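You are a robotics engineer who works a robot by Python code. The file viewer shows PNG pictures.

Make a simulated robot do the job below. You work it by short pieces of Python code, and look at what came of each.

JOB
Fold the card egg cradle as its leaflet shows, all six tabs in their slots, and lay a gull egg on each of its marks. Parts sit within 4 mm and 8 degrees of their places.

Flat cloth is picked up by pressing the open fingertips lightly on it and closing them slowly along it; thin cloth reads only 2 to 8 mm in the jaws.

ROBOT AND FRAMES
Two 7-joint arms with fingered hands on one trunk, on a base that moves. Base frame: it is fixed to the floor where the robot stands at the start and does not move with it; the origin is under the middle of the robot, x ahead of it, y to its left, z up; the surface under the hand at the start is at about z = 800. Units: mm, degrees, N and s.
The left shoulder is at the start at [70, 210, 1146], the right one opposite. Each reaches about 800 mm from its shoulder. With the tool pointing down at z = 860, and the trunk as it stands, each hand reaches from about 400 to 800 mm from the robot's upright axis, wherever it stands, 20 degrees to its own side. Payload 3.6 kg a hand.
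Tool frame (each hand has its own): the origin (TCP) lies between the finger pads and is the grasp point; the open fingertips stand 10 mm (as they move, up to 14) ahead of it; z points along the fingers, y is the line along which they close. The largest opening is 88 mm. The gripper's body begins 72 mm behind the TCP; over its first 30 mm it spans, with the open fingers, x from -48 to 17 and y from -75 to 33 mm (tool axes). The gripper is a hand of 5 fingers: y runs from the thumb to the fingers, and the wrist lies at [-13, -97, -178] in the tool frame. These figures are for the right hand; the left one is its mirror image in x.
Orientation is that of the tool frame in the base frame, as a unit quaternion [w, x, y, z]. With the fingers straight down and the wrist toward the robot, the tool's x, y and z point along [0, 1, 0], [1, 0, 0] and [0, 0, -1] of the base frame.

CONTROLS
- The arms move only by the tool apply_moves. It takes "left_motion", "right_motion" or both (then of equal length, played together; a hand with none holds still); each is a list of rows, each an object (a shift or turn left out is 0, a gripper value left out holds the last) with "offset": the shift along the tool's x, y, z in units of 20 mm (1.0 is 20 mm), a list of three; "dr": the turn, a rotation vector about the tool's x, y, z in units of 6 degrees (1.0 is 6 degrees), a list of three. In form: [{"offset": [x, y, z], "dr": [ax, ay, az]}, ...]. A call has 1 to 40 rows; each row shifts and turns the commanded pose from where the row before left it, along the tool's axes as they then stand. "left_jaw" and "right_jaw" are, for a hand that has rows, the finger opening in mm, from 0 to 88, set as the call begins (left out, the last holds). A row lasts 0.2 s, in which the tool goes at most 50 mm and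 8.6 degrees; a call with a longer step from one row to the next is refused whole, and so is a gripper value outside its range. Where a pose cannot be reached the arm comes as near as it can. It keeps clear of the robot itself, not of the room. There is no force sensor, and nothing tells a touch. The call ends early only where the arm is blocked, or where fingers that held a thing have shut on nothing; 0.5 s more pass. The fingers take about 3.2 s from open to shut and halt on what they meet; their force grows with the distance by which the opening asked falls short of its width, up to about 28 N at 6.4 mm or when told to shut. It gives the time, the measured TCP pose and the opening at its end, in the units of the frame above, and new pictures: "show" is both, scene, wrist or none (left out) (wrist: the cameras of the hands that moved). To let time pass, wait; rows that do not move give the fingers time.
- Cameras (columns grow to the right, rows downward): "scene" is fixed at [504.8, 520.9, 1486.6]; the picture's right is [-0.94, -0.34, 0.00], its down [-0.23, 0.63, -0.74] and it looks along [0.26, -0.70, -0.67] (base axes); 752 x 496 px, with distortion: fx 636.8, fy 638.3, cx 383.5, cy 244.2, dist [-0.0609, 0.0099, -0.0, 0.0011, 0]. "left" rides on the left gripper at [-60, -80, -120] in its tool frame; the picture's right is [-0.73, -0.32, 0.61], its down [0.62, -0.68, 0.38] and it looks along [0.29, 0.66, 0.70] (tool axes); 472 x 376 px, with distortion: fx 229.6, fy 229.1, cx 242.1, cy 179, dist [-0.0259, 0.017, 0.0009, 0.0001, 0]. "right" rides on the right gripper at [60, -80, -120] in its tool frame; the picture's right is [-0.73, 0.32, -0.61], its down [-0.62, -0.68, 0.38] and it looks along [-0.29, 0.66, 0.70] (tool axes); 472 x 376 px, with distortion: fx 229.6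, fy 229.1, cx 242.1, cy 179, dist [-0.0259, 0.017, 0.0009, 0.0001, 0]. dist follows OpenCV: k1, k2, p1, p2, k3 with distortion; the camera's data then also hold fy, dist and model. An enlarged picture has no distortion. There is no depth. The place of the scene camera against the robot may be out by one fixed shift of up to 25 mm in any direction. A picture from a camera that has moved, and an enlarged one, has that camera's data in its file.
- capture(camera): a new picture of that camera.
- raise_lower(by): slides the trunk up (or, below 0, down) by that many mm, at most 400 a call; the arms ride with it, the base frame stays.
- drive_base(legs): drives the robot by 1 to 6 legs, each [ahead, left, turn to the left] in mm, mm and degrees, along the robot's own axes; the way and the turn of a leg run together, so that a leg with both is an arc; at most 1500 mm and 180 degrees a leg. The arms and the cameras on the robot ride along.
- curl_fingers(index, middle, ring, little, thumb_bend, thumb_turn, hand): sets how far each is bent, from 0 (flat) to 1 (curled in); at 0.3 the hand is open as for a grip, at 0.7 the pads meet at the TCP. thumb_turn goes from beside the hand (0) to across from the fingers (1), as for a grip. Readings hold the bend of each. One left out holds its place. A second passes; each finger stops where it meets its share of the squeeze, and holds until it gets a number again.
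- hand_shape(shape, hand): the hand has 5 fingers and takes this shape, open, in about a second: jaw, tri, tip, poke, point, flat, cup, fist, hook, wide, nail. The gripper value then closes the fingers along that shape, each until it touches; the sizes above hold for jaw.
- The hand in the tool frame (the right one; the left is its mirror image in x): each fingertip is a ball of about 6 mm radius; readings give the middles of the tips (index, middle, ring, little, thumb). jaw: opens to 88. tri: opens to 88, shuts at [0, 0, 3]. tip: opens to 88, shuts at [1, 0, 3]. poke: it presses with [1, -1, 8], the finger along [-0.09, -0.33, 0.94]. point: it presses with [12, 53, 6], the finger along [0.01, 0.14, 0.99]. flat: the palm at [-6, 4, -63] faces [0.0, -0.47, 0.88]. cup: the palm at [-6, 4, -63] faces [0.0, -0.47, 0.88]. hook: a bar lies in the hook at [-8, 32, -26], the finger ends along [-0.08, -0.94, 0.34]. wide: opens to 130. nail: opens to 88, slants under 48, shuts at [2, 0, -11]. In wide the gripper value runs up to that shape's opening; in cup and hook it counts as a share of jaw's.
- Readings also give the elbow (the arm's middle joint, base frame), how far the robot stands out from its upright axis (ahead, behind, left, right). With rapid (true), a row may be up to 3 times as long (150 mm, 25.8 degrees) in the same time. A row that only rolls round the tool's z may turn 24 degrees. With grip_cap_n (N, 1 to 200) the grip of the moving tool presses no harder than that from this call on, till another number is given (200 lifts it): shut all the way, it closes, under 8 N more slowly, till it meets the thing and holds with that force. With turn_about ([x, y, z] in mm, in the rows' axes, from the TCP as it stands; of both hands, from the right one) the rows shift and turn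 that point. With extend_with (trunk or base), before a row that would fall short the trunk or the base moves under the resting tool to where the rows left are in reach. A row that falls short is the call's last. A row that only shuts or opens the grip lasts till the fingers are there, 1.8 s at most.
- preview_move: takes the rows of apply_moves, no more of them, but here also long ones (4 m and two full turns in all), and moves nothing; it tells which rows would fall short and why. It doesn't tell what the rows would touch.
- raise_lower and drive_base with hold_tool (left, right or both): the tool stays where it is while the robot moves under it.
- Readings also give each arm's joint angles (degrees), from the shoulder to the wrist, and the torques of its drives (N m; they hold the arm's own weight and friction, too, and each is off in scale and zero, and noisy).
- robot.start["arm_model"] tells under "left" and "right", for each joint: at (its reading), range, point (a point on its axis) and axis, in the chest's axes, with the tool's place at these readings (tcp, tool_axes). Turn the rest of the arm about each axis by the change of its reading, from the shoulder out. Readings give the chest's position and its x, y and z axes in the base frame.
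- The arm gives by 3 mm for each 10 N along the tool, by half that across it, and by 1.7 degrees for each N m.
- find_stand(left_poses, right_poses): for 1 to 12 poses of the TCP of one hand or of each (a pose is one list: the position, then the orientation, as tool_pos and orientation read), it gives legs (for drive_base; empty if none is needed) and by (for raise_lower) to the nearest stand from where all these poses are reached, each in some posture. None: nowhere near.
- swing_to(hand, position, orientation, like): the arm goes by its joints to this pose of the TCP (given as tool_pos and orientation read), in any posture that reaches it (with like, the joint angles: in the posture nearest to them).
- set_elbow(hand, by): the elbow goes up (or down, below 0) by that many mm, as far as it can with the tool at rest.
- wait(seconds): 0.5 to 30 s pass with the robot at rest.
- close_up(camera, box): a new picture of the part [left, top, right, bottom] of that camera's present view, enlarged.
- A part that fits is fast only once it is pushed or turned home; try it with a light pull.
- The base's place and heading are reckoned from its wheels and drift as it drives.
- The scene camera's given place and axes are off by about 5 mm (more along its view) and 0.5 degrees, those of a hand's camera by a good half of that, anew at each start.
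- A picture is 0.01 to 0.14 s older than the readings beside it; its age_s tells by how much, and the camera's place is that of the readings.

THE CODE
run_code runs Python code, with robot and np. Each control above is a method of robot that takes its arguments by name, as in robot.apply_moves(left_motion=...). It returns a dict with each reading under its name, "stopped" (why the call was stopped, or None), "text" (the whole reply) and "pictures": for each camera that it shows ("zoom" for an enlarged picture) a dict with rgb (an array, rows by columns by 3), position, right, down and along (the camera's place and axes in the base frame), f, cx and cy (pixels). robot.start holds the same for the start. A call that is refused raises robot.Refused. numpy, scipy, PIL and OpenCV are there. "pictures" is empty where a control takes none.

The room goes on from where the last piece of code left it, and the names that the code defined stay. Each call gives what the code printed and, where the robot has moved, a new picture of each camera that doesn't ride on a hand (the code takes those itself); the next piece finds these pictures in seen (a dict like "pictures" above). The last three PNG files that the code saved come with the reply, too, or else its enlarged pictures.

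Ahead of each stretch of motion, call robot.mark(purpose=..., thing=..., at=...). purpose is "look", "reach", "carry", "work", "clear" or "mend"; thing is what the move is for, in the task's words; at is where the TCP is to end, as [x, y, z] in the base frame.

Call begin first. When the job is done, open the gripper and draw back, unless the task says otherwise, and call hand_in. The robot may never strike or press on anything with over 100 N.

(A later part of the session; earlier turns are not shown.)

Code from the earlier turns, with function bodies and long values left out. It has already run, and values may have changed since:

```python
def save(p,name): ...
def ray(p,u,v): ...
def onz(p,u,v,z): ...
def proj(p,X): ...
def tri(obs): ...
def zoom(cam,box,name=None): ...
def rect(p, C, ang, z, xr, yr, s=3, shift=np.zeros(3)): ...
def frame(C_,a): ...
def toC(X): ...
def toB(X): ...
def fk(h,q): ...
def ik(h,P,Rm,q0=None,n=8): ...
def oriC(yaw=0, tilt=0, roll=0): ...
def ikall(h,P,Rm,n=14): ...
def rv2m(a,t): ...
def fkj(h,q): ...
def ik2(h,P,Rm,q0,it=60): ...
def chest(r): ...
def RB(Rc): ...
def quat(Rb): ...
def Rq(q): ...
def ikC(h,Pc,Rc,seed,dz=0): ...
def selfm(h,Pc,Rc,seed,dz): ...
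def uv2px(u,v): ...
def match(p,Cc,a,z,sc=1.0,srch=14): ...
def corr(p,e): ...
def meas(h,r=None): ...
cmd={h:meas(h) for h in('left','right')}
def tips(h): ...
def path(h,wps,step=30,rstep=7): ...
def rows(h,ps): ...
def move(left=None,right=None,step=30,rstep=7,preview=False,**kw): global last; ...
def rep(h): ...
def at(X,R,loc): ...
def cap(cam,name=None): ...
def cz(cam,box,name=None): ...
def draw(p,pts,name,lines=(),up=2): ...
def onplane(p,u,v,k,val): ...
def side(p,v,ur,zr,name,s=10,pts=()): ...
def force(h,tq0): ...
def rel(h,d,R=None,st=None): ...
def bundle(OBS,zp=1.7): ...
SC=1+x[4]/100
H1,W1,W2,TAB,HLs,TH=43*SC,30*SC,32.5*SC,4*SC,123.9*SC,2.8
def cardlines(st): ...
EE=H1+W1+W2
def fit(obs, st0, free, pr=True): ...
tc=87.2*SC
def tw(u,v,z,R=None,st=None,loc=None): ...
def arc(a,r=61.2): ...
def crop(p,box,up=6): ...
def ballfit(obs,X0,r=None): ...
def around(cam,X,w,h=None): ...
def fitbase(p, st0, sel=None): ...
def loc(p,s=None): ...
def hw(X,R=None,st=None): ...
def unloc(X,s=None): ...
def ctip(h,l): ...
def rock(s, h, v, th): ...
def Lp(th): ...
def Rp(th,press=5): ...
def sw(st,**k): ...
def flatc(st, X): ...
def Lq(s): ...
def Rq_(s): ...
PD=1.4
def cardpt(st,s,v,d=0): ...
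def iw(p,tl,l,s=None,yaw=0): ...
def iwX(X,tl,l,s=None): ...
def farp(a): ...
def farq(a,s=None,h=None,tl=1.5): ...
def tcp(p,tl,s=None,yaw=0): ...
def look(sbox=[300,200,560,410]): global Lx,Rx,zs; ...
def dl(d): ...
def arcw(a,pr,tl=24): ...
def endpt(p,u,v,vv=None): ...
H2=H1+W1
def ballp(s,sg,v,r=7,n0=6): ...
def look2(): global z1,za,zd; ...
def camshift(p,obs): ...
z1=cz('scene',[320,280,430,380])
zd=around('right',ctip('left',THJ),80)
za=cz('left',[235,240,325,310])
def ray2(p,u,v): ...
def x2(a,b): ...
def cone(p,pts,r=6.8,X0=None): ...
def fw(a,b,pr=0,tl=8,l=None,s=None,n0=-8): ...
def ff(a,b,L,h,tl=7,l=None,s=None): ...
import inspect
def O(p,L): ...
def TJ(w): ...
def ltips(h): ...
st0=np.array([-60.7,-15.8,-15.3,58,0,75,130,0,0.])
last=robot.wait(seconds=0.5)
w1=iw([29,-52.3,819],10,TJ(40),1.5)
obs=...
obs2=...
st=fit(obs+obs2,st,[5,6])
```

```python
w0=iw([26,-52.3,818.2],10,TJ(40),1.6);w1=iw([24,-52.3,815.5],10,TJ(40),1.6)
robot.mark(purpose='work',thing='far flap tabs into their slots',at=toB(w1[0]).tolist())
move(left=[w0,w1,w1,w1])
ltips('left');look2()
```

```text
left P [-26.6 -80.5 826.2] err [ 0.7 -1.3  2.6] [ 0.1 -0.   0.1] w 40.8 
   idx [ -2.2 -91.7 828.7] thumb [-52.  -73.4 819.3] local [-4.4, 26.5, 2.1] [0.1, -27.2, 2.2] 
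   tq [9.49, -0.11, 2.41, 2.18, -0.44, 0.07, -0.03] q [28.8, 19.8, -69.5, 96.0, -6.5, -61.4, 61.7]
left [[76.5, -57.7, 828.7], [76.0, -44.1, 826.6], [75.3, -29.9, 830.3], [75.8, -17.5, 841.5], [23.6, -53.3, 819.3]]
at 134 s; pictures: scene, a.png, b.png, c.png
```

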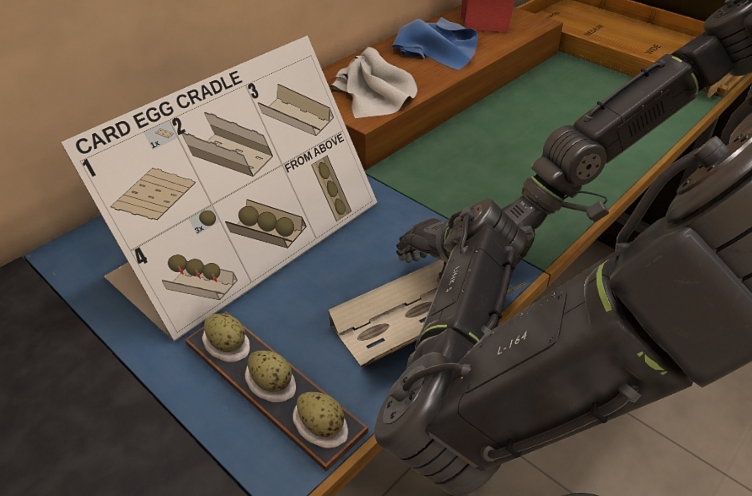

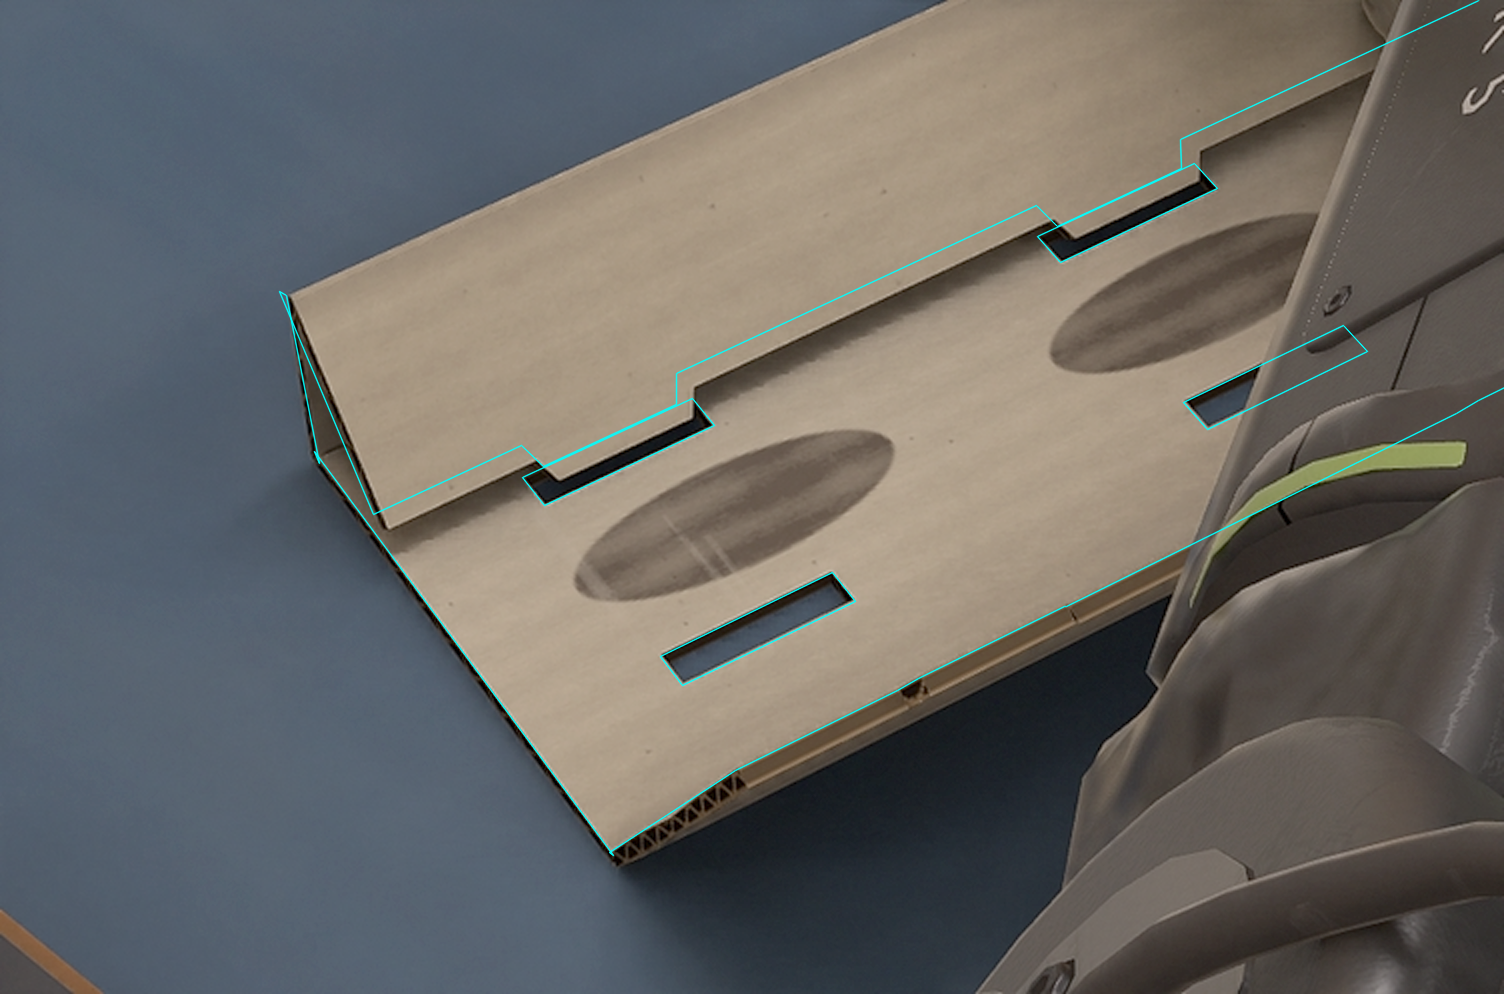

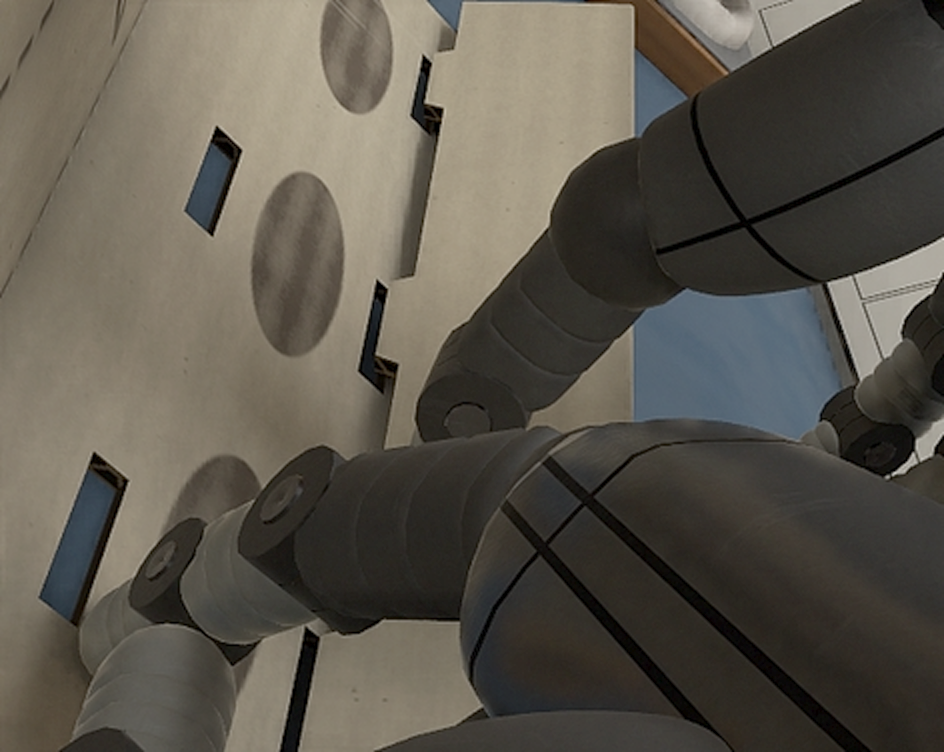

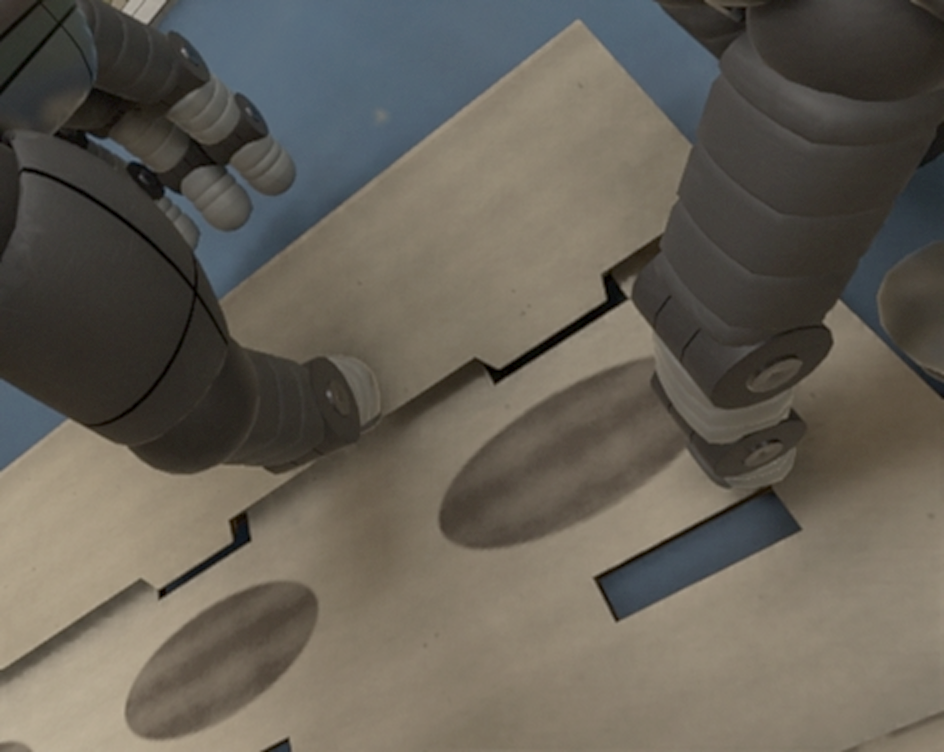

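```python
robot.mark(purpose='work',thing='far flap tabs into their slots',at=toB(cmd['left'][0]).tolist())
last=robot.curl_fingers(index=0.75,middle=0.75,ring=0.75,hand='left');rep('left');print(last['left_bend'])
ltips('left');look2()
```

```text
left P [-24.5 -79.4 823.3] err [ 2.7 -0.2 -0.3] [ 0.1  0.1 -0.2] w 13.9 
   idx [-30.7 -82.2 826.3] thumb [-55.2 -70.6 815.7] local [-4.3, -4.6, -3.9] [0.3, -32.7, 2.0] 
   tq [8.58, -0.6, 1.41, 3.32, 0.34, -0.05, -0.01] q [28.9, 19.9, -69.5, 95.9, -6.1, -61.2, 61.5]
[0.76, 0.76, 0.77, 0.52, 0.55, 1.0]
left [[46.5, -56.1, 826.3], [45.9, -43.7, 828.1], [44.6, -30.4, 832.7], [77.7, -16.0, 838.5], [19.8, -51.4, 815.7]]
at 135 s; pictures: scene, a.png, b.png, c.png
```

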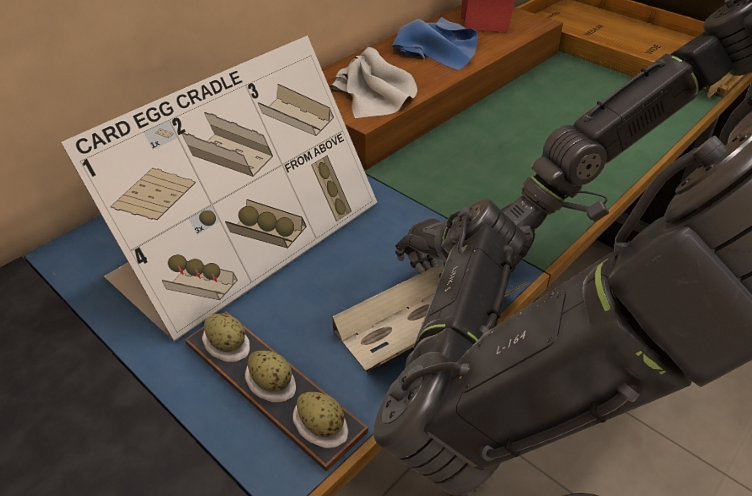

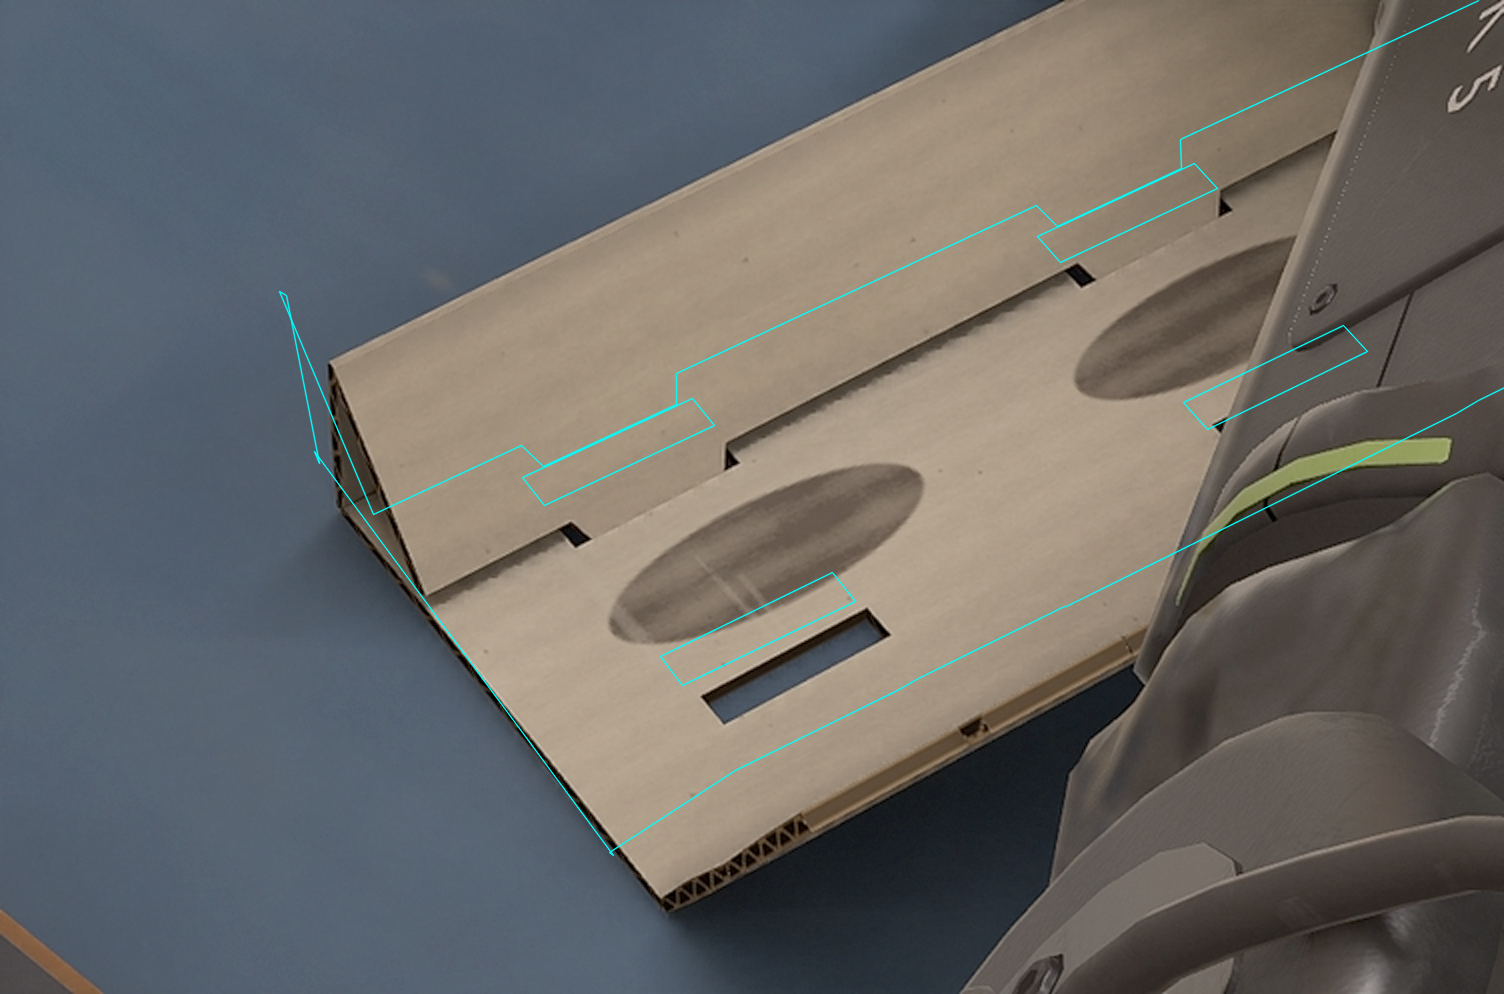

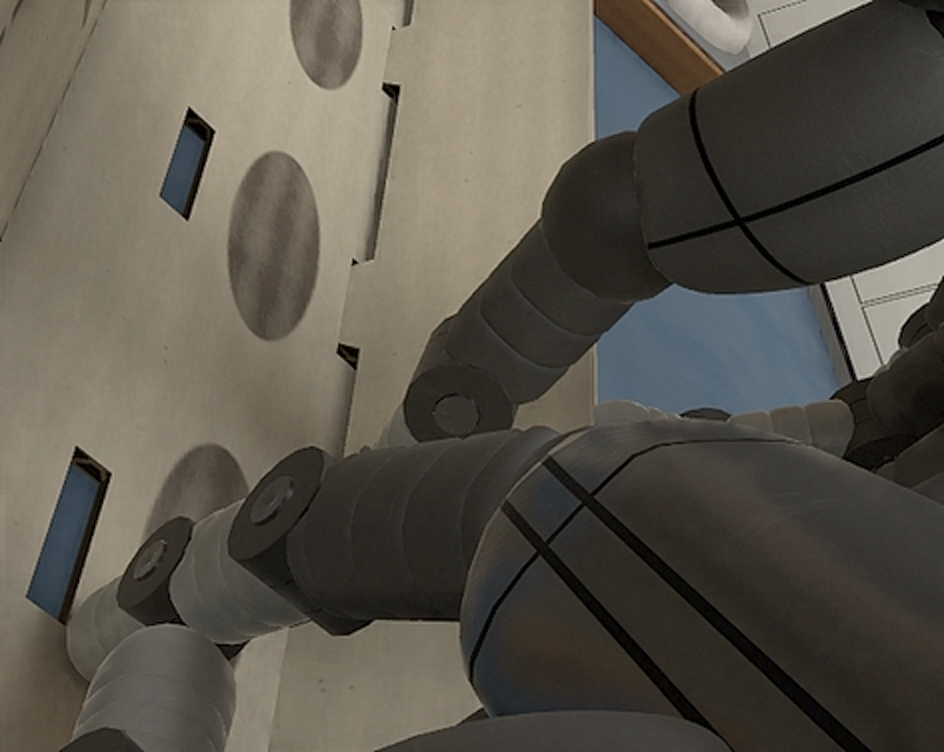

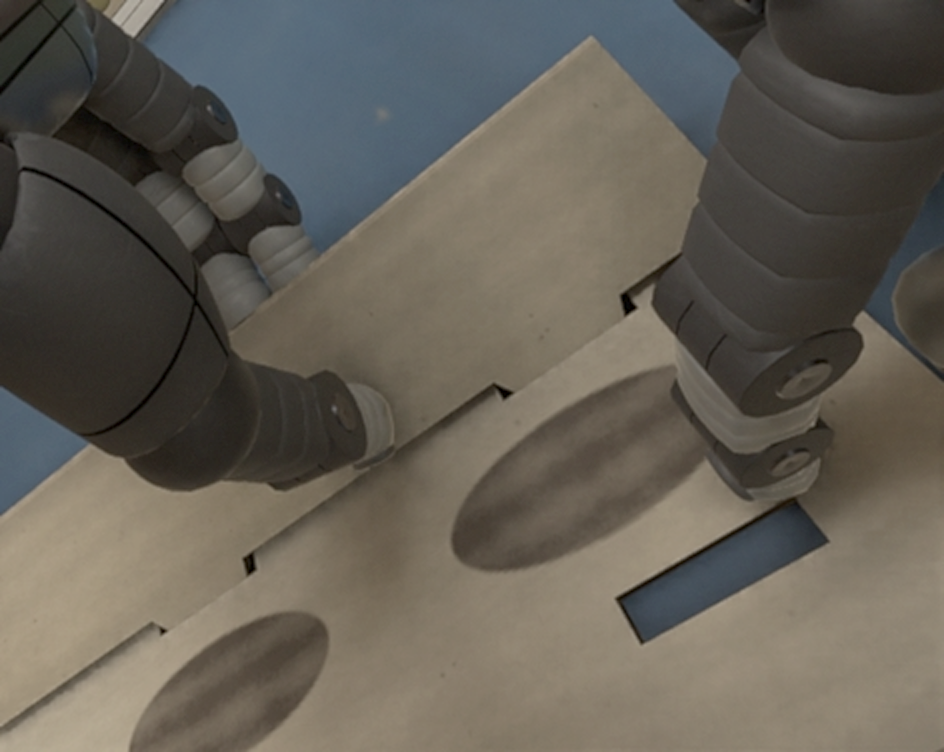

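```python
obs=O(z1,[(701,697,-16*SC,tc+14*SC),(723,725,-22*SC,tc+14*SC),(891,634,-22*SC,tc-14*SC),(868,608,-16*SC,tc-14*SC),(1085,288,16*SC,14*SC),(1233,209,16*SC,-14*SC),(578,548,16*SC,tc+14*SC),(428,595,EE,HLs,2.8),(1078,262,EE,13,2.8),(573,520,EE,tc+13,2.8),(726,443,EE,tc-13,2.8)])
obs2=O(za,[(616,598,-16*SC,-tc+14*SC),(641,644,-22*SC,-tc+14*SC),(830,541,-22*SC,-tc-14*SC),(495,383,EE,-tc+13,2.8),(620,294,EE,-tc-13,2.8),(154,621,EE,13,2.8)])
st=fit(obs+obs2,st,[0,1,2,5,6]);YW=st[2]
w1=rel('left',dl([-5,0,12]),st=3)
robot.mark(purpose='clear',thing='far flap of the egg cradle',at=toB(w1[0]).tolist())
move(left=[rel('left',[0,0,0]),rel('left',[0,0,0]),w1],left_jaw=60)
ltips('left');look2()
```

```text
st [-66.  -14.6 -13.2  58.    0.   92.8 138.2   0.    0. ] cam [-0.  -0.   0.   0.7  1.2  0.1] res [-0.2 -0.   0.1  0.1  0.3  0.2  0.1 -0.1 -0.7 -0.   0.2 -0.  -0.5 -0.1
 -0.   0.   0.3 -0.   0.2  0.1  0.1 -0.1 -0.3 -0.1  0.1  0.2  0.3 -0.1
 -0.  -0.2 -0.2  0.3  0.1 -0.1]
left P [-31.6 -79.1 835.6] err [ 0.5 -1.1  0. ] [-0.  -0.2 -0.1] w 58.8 
   idx [ -0.1 -93.6 838.5] thumb [-66.4 -69.8 827.3] local [-5.6, 34.2, 3.2] [-0.2, -37.0, 1.8] 
   tq [11.52, -0.3, 3.05, 4.41, -0.65, 0.27, 0.02] q [28.4, 20.6, -69.2, 99.0, -6.5, -63.4, 61.3]
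left [[82.2, -61.8, 838.5], [84.2, -46.7, 838.6], [84.9, -32.8, 840.8], [83.7, -20.1, 853.4], [12.1, -53.8, 827.3]]
at 138 s; pictures: scene, a.png, b.png, c.png
```

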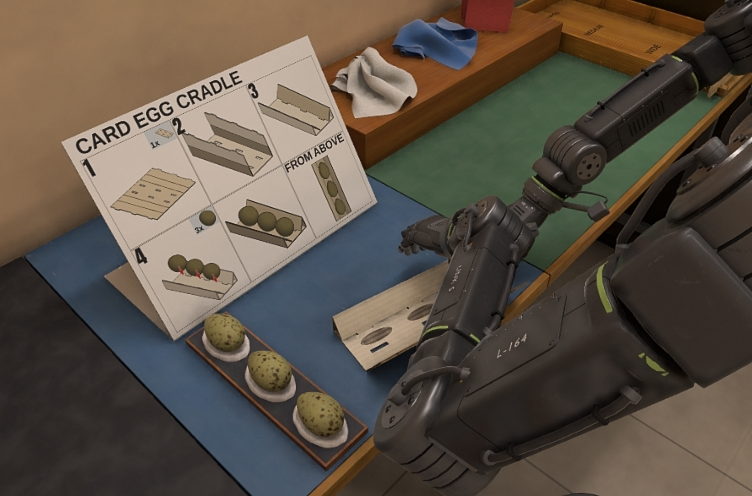

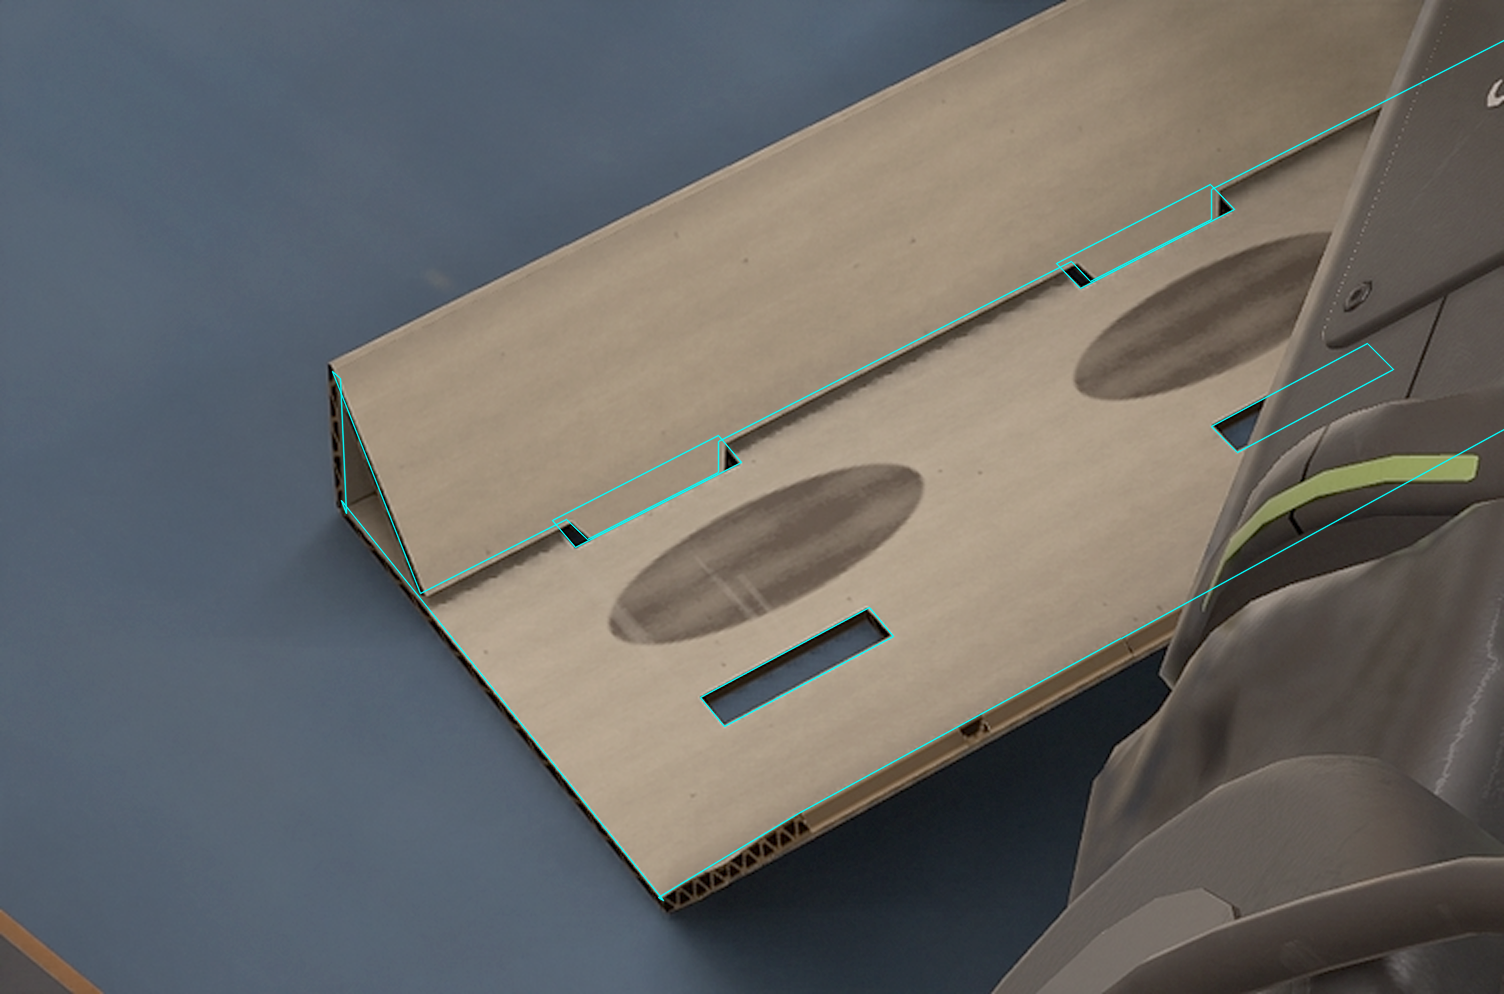

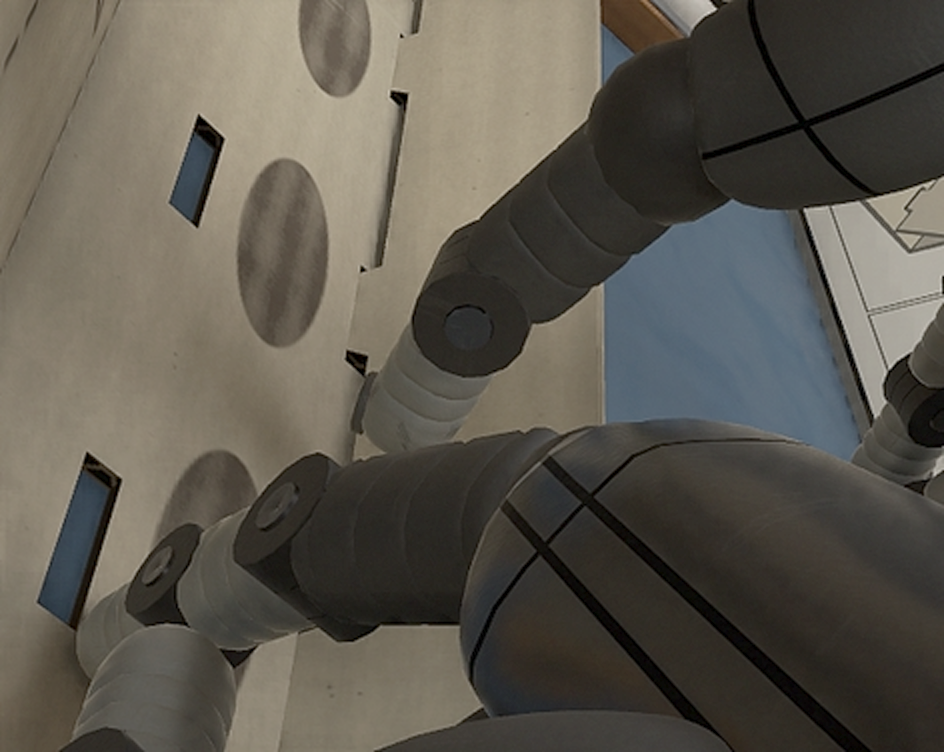

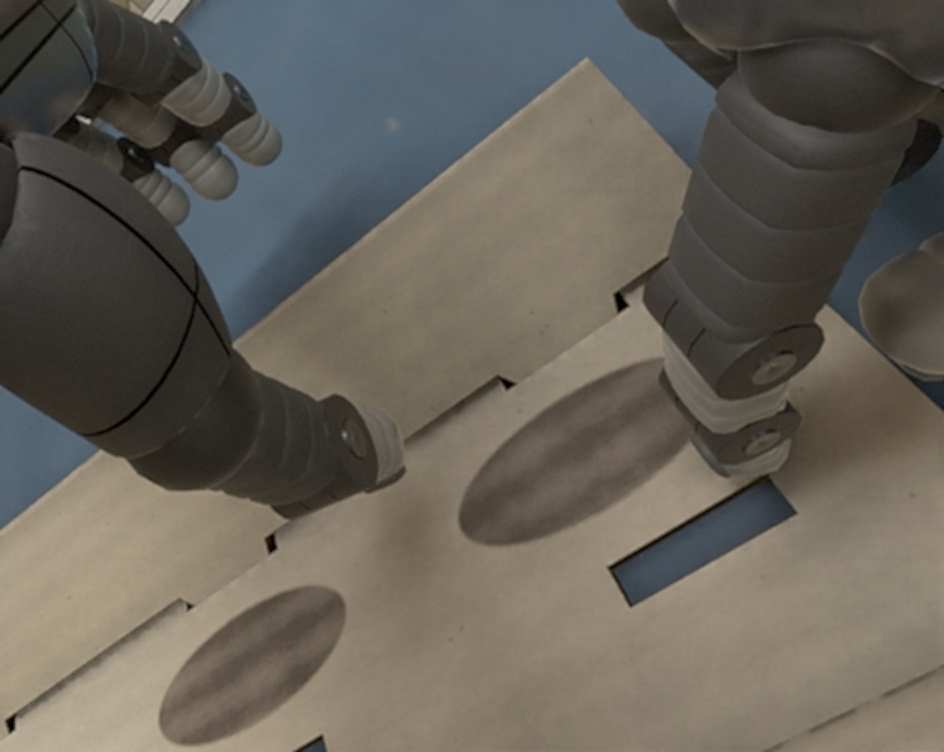

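```python
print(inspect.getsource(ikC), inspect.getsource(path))
print(last['trunk travel left (down, up)'], last['left_joint angles'], last['right_joint angles'], toC(last['left_elbow']), last['right_bend'], last['right_fingertips'])
print([ (j['range']) for j in robot.start['arm_model']['left']['joints']] if 'joints' in robot.start['arm_model']['left'] else robot.start['arm_model']['left'])
for dz in [0,60,120]:
  for tl in [-10,-20,-30,-40]:
    w=tcp([-68,-44,820],tl)
    print(dz,tl,ikC('left',w[0],w[1],last['left_joint angles'],dz))
for tl in [-10,-20,-30]:
    move(left=[rel('left',[0,0,35]),tcp([-75,-44,872],0),tcp([-62,-44,834],0),tcp([-68,-44,820],tl)],preview=True)
```

```text
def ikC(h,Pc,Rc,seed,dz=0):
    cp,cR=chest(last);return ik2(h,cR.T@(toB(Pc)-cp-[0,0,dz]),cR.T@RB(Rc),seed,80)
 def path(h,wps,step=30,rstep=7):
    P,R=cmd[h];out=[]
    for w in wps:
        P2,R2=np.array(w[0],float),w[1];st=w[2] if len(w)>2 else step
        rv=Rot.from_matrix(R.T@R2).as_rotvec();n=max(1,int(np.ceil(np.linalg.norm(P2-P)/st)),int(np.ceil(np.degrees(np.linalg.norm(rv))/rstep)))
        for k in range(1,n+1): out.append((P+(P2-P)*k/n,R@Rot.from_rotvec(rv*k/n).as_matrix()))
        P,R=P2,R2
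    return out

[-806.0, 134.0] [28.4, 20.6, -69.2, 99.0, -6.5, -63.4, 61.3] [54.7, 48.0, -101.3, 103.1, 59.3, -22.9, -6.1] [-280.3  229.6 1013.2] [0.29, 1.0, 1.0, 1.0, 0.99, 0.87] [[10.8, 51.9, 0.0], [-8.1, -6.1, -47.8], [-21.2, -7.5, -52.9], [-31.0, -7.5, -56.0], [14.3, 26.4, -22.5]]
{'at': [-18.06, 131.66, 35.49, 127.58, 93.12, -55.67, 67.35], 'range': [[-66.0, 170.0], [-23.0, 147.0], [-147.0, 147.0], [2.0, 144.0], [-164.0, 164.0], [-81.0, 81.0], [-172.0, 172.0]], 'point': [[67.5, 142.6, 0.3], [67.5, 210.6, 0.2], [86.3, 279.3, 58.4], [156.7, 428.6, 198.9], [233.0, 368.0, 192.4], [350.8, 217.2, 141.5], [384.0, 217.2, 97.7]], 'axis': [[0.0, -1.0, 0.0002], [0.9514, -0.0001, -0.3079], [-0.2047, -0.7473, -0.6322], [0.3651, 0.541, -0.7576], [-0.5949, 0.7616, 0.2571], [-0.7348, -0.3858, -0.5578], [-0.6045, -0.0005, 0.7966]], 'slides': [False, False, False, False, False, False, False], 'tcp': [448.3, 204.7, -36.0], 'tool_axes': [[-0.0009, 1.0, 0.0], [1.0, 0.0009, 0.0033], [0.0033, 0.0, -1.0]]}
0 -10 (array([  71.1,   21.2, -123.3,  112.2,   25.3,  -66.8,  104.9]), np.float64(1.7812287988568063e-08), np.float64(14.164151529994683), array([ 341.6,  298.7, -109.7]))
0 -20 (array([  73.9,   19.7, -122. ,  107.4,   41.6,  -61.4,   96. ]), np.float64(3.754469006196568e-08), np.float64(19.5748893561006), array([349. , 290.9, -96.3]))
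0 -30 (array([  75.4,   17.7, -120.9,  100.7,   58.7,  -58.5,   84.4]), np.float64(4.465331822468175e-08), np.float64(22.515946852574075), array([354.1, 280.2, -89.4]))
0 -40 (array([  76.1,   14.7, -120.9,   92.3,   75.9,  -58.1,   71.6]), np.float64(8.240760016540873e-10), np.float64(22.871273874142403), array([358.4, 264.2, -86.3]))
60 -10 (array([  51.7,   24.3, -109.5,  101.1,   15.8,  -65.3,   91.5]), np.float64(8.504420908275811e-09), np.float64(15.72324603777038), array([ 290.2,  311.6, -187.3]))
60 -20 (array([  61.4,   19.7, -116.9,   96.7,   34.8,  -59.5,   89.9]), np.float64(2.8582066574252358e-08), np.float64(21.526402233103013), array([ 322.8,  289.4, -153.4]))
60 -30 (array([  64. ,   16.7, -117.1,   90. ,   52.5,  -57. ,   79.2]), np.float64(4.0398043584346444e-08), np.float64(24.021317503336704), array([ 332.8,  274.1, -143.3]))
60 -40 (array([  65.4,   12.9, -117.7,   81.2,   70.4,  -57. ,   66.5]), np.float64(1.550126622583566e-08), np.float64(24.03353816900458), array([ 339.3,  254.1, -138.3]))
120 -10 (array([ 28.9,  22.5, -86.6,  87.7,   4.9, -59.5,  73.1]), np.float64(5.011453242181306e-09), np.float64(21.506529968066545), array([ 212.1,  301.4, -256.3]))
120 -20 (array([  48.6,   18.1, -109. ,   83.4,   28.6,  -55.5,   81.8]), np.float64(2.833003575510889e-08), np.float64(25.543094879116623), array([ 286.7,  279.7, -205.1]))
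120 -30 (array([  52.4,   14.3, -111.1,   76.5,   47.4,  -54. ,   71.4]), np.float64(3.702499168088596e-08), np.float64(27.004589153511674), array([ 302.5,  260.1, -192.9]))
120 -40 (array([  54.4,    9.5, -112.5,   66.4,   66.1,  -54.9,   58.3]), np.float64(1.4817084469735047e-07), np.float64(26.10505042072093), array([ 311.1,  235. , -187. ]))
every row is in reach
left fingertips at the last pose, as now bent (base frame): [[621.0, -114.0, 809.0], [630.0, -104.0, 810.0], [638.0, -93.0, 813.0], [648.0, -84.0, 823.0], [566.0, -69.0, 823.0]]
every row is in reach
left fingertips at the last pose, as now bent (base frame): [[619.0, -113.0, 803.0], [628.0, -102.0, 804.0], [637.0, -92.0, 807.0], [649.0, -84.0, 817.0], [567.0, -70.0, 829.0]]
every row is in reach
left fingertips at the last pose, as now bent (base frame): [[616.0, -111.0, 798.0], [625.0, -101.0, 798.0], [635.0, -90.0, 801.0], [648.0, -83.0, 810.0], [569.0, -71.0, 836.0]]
at 138 s; pictures: scene
```

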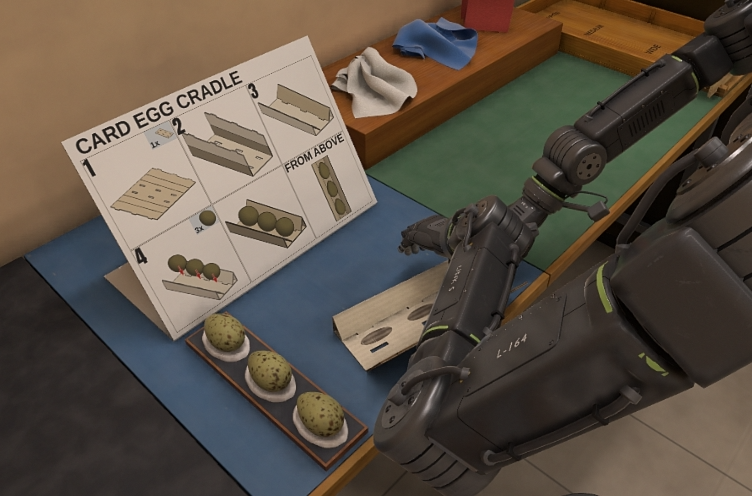

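```python
PC=[0,0,3]
VN=-44
def nf(a,b,L,h,tl,l=PC,s=None): return iwX(cardpt(sw(st,n1=a,n2=b),-(H2+L),VN,PD+h),tl,l,s)
wg=nf(58,0,12,0,0,s=9)
print(unloc(wg[0]))
robot.mark(purpose='reach',thing='near flap of the egg cradle',at=toB(wg[0]).tolist())
move(left=[tcp([25,-50,864],7,22),tcp([-20,-46,876],3,24),tcp([-60,VN,874],0,22),nf(58,0,34,0,0,s=12),wg],left_jaw=30)
ltips('left')
def look3():
    global z1,zd,za
    z1=cz('scene',[320,290,430,390]);draw(z1,[],'a.png',cardlines(st),up=2)
    zd=cz('right',[150,20,350,190]);draw(zd,[],'b.png')
    za=cz('left',[170,140,440,370]);draw(za,[],'c.png')
look3()
```

```text
[-65.  -44.  839.3]
left P [-138.3  -44.3  839.3] err [ 1.  -1.7 -0. ] [ 0.  -0.3 -0.1] w 29.3 
   idx [-118.9  -53.7  835.5] thumb [-159.6  -38.8  837.2] local [-4.7, 21.0, 3.9] [0.5, -22.1, 2.0] 
   tq [4.95, -1.17, 0.54, 4.88, -0.36, 0.47, 0.02] q [-5.1, 12.4, -42.1, 117.9, -13.4, -73.6, 31.8]
left [[-42.6, -50.1, 835.5], [-42.4, -36.0, 835.6], [-42.1, -22.1, 839.1], [-40.1, -9.4, 849.5], [-85.7, -44.9, 837.2]]
at 141 s; pictures: scene, a.png, b.png, c.png
```

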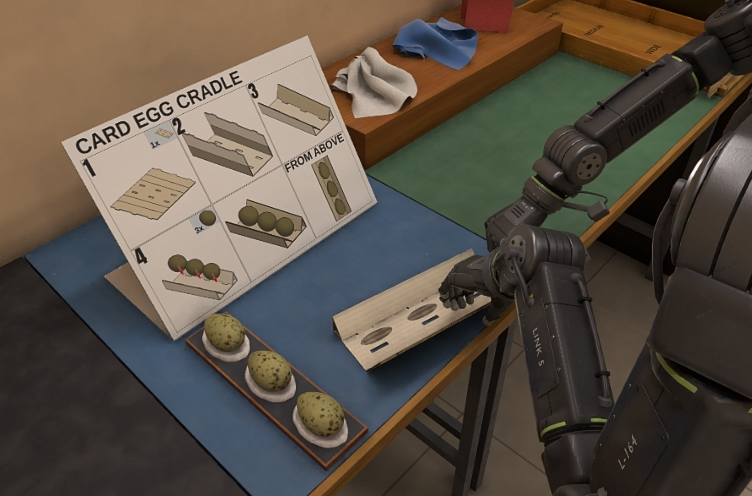

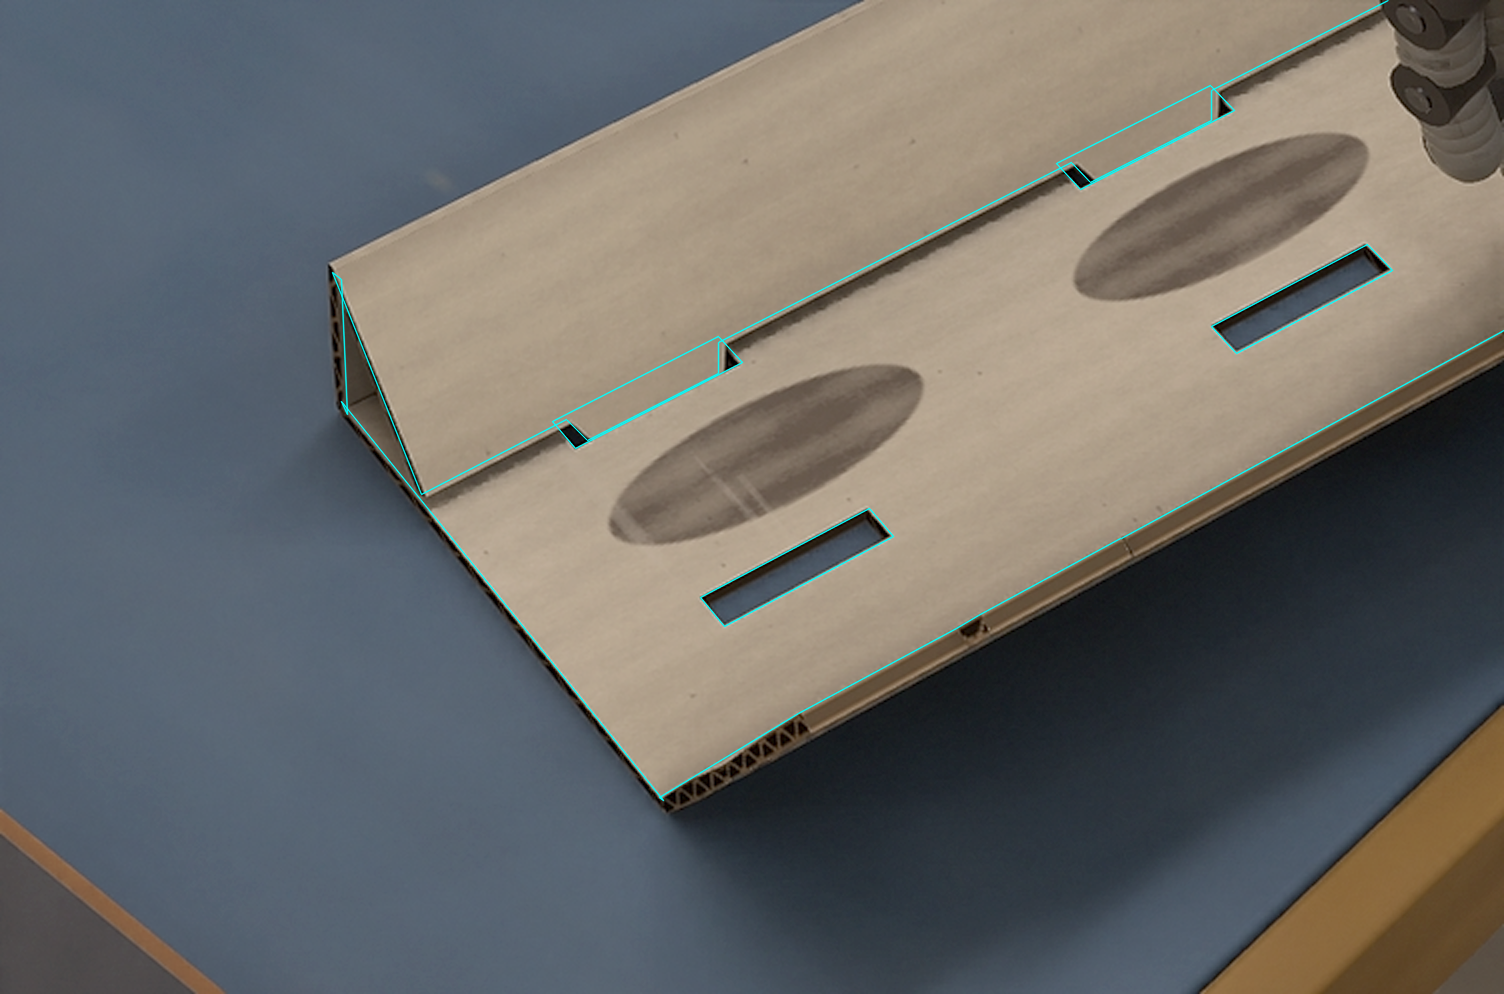

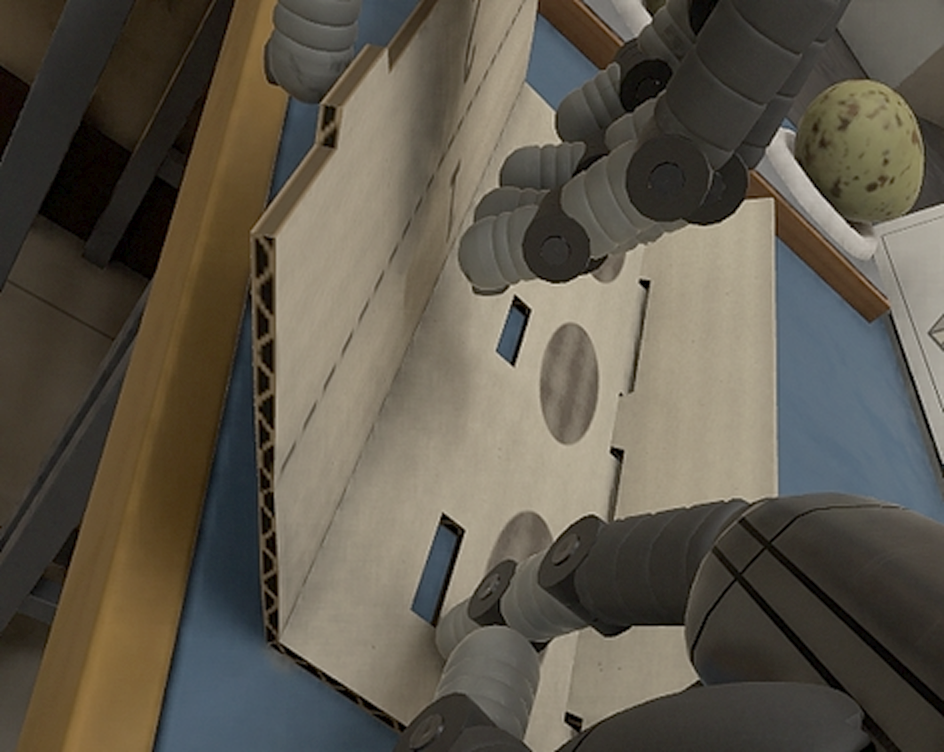

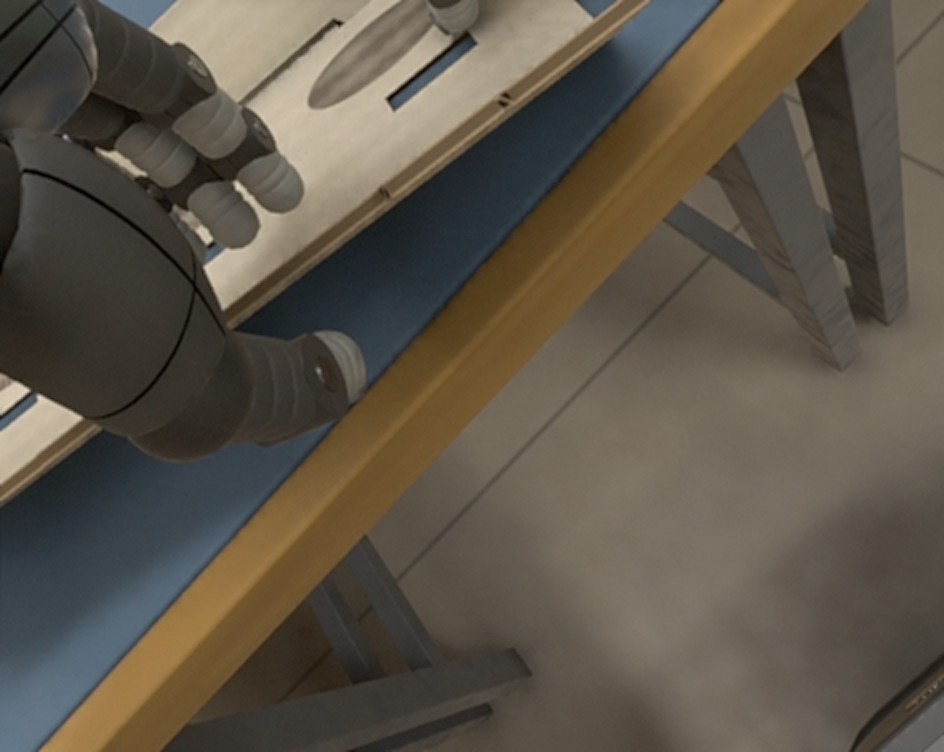

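```python
move(left=[rel('left',[0,0,0])]*2,left_jaw=0,grip_cap_n=28)
last=robot.wait(seconds=1.0);rep('left');ltips('left')
cre=[nf(56,12,12,0,-14,s=3),nf(50,30,12,0,-26,s=3),nf(42,50,12,0,-36,s=3),nf(32,72,12,0,-46,s=3)]
cre=[(w[0]+[0,0,-dz],)+w[1:] for w,dz in zip(cre,[2,4,4,4])]
move(left=cre,preview=True)
look3()
```

```text
left P [-136.7  -45.5  841.4] err [ 2.6 -2.9  2.1] [-0.2 -0.7 -0.3] w 2.8 
   idx [-133.2  -51.5  839. ] thumb [-143.5  -45.5  840.7] local [-5.0, 4.7, 2.5] [-1.6, -6.6, 0.6] 
   tq [2.78, 0.45, 0.83, 3.55, -0.19, -0.5, 0.02] q [-5.0, 12.4, -42.2, 117.9, -13.6, -73.3, 31.8]
left P [-136.6  -45.4  841.4] err [ 2.7 -2.7  2.1] [-0.1 -0.8 -0.4] w 2.8 
   idx [-133.2  -51.4  839. ] thumb [-143.4  -45.4  840.7] local [-5.0, 4.7, 2.5] [-1.6, -6.6, 0.6] 
   tq [2.77, 0.3, 0.85, 3.51, -0.32, -0.59, 0.04] q [-5.0, 12.4, -42.2, 117.9, -13.5, -73.2, 31.7]
left [[-57.0, -51.1, 839.0], [-56.1, -33.8, 839.1], [-58.7, -23.5, 841.5], [-58.6, -10.2, 851.0], [-68.3, -47.6, 840.7]]
every row is in reach
left fingertips at the last pose, as now bent (base frame): [[598.0, -98.0, 819.0], [609.0, -85.0, 819.0], [615.0, -76.0, 823.0], [629.0, -70.0, 830.0], [595.0, -91.0, 829.0]]
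at 144 s; pictures: scene, a.png, b.png, c.png
```

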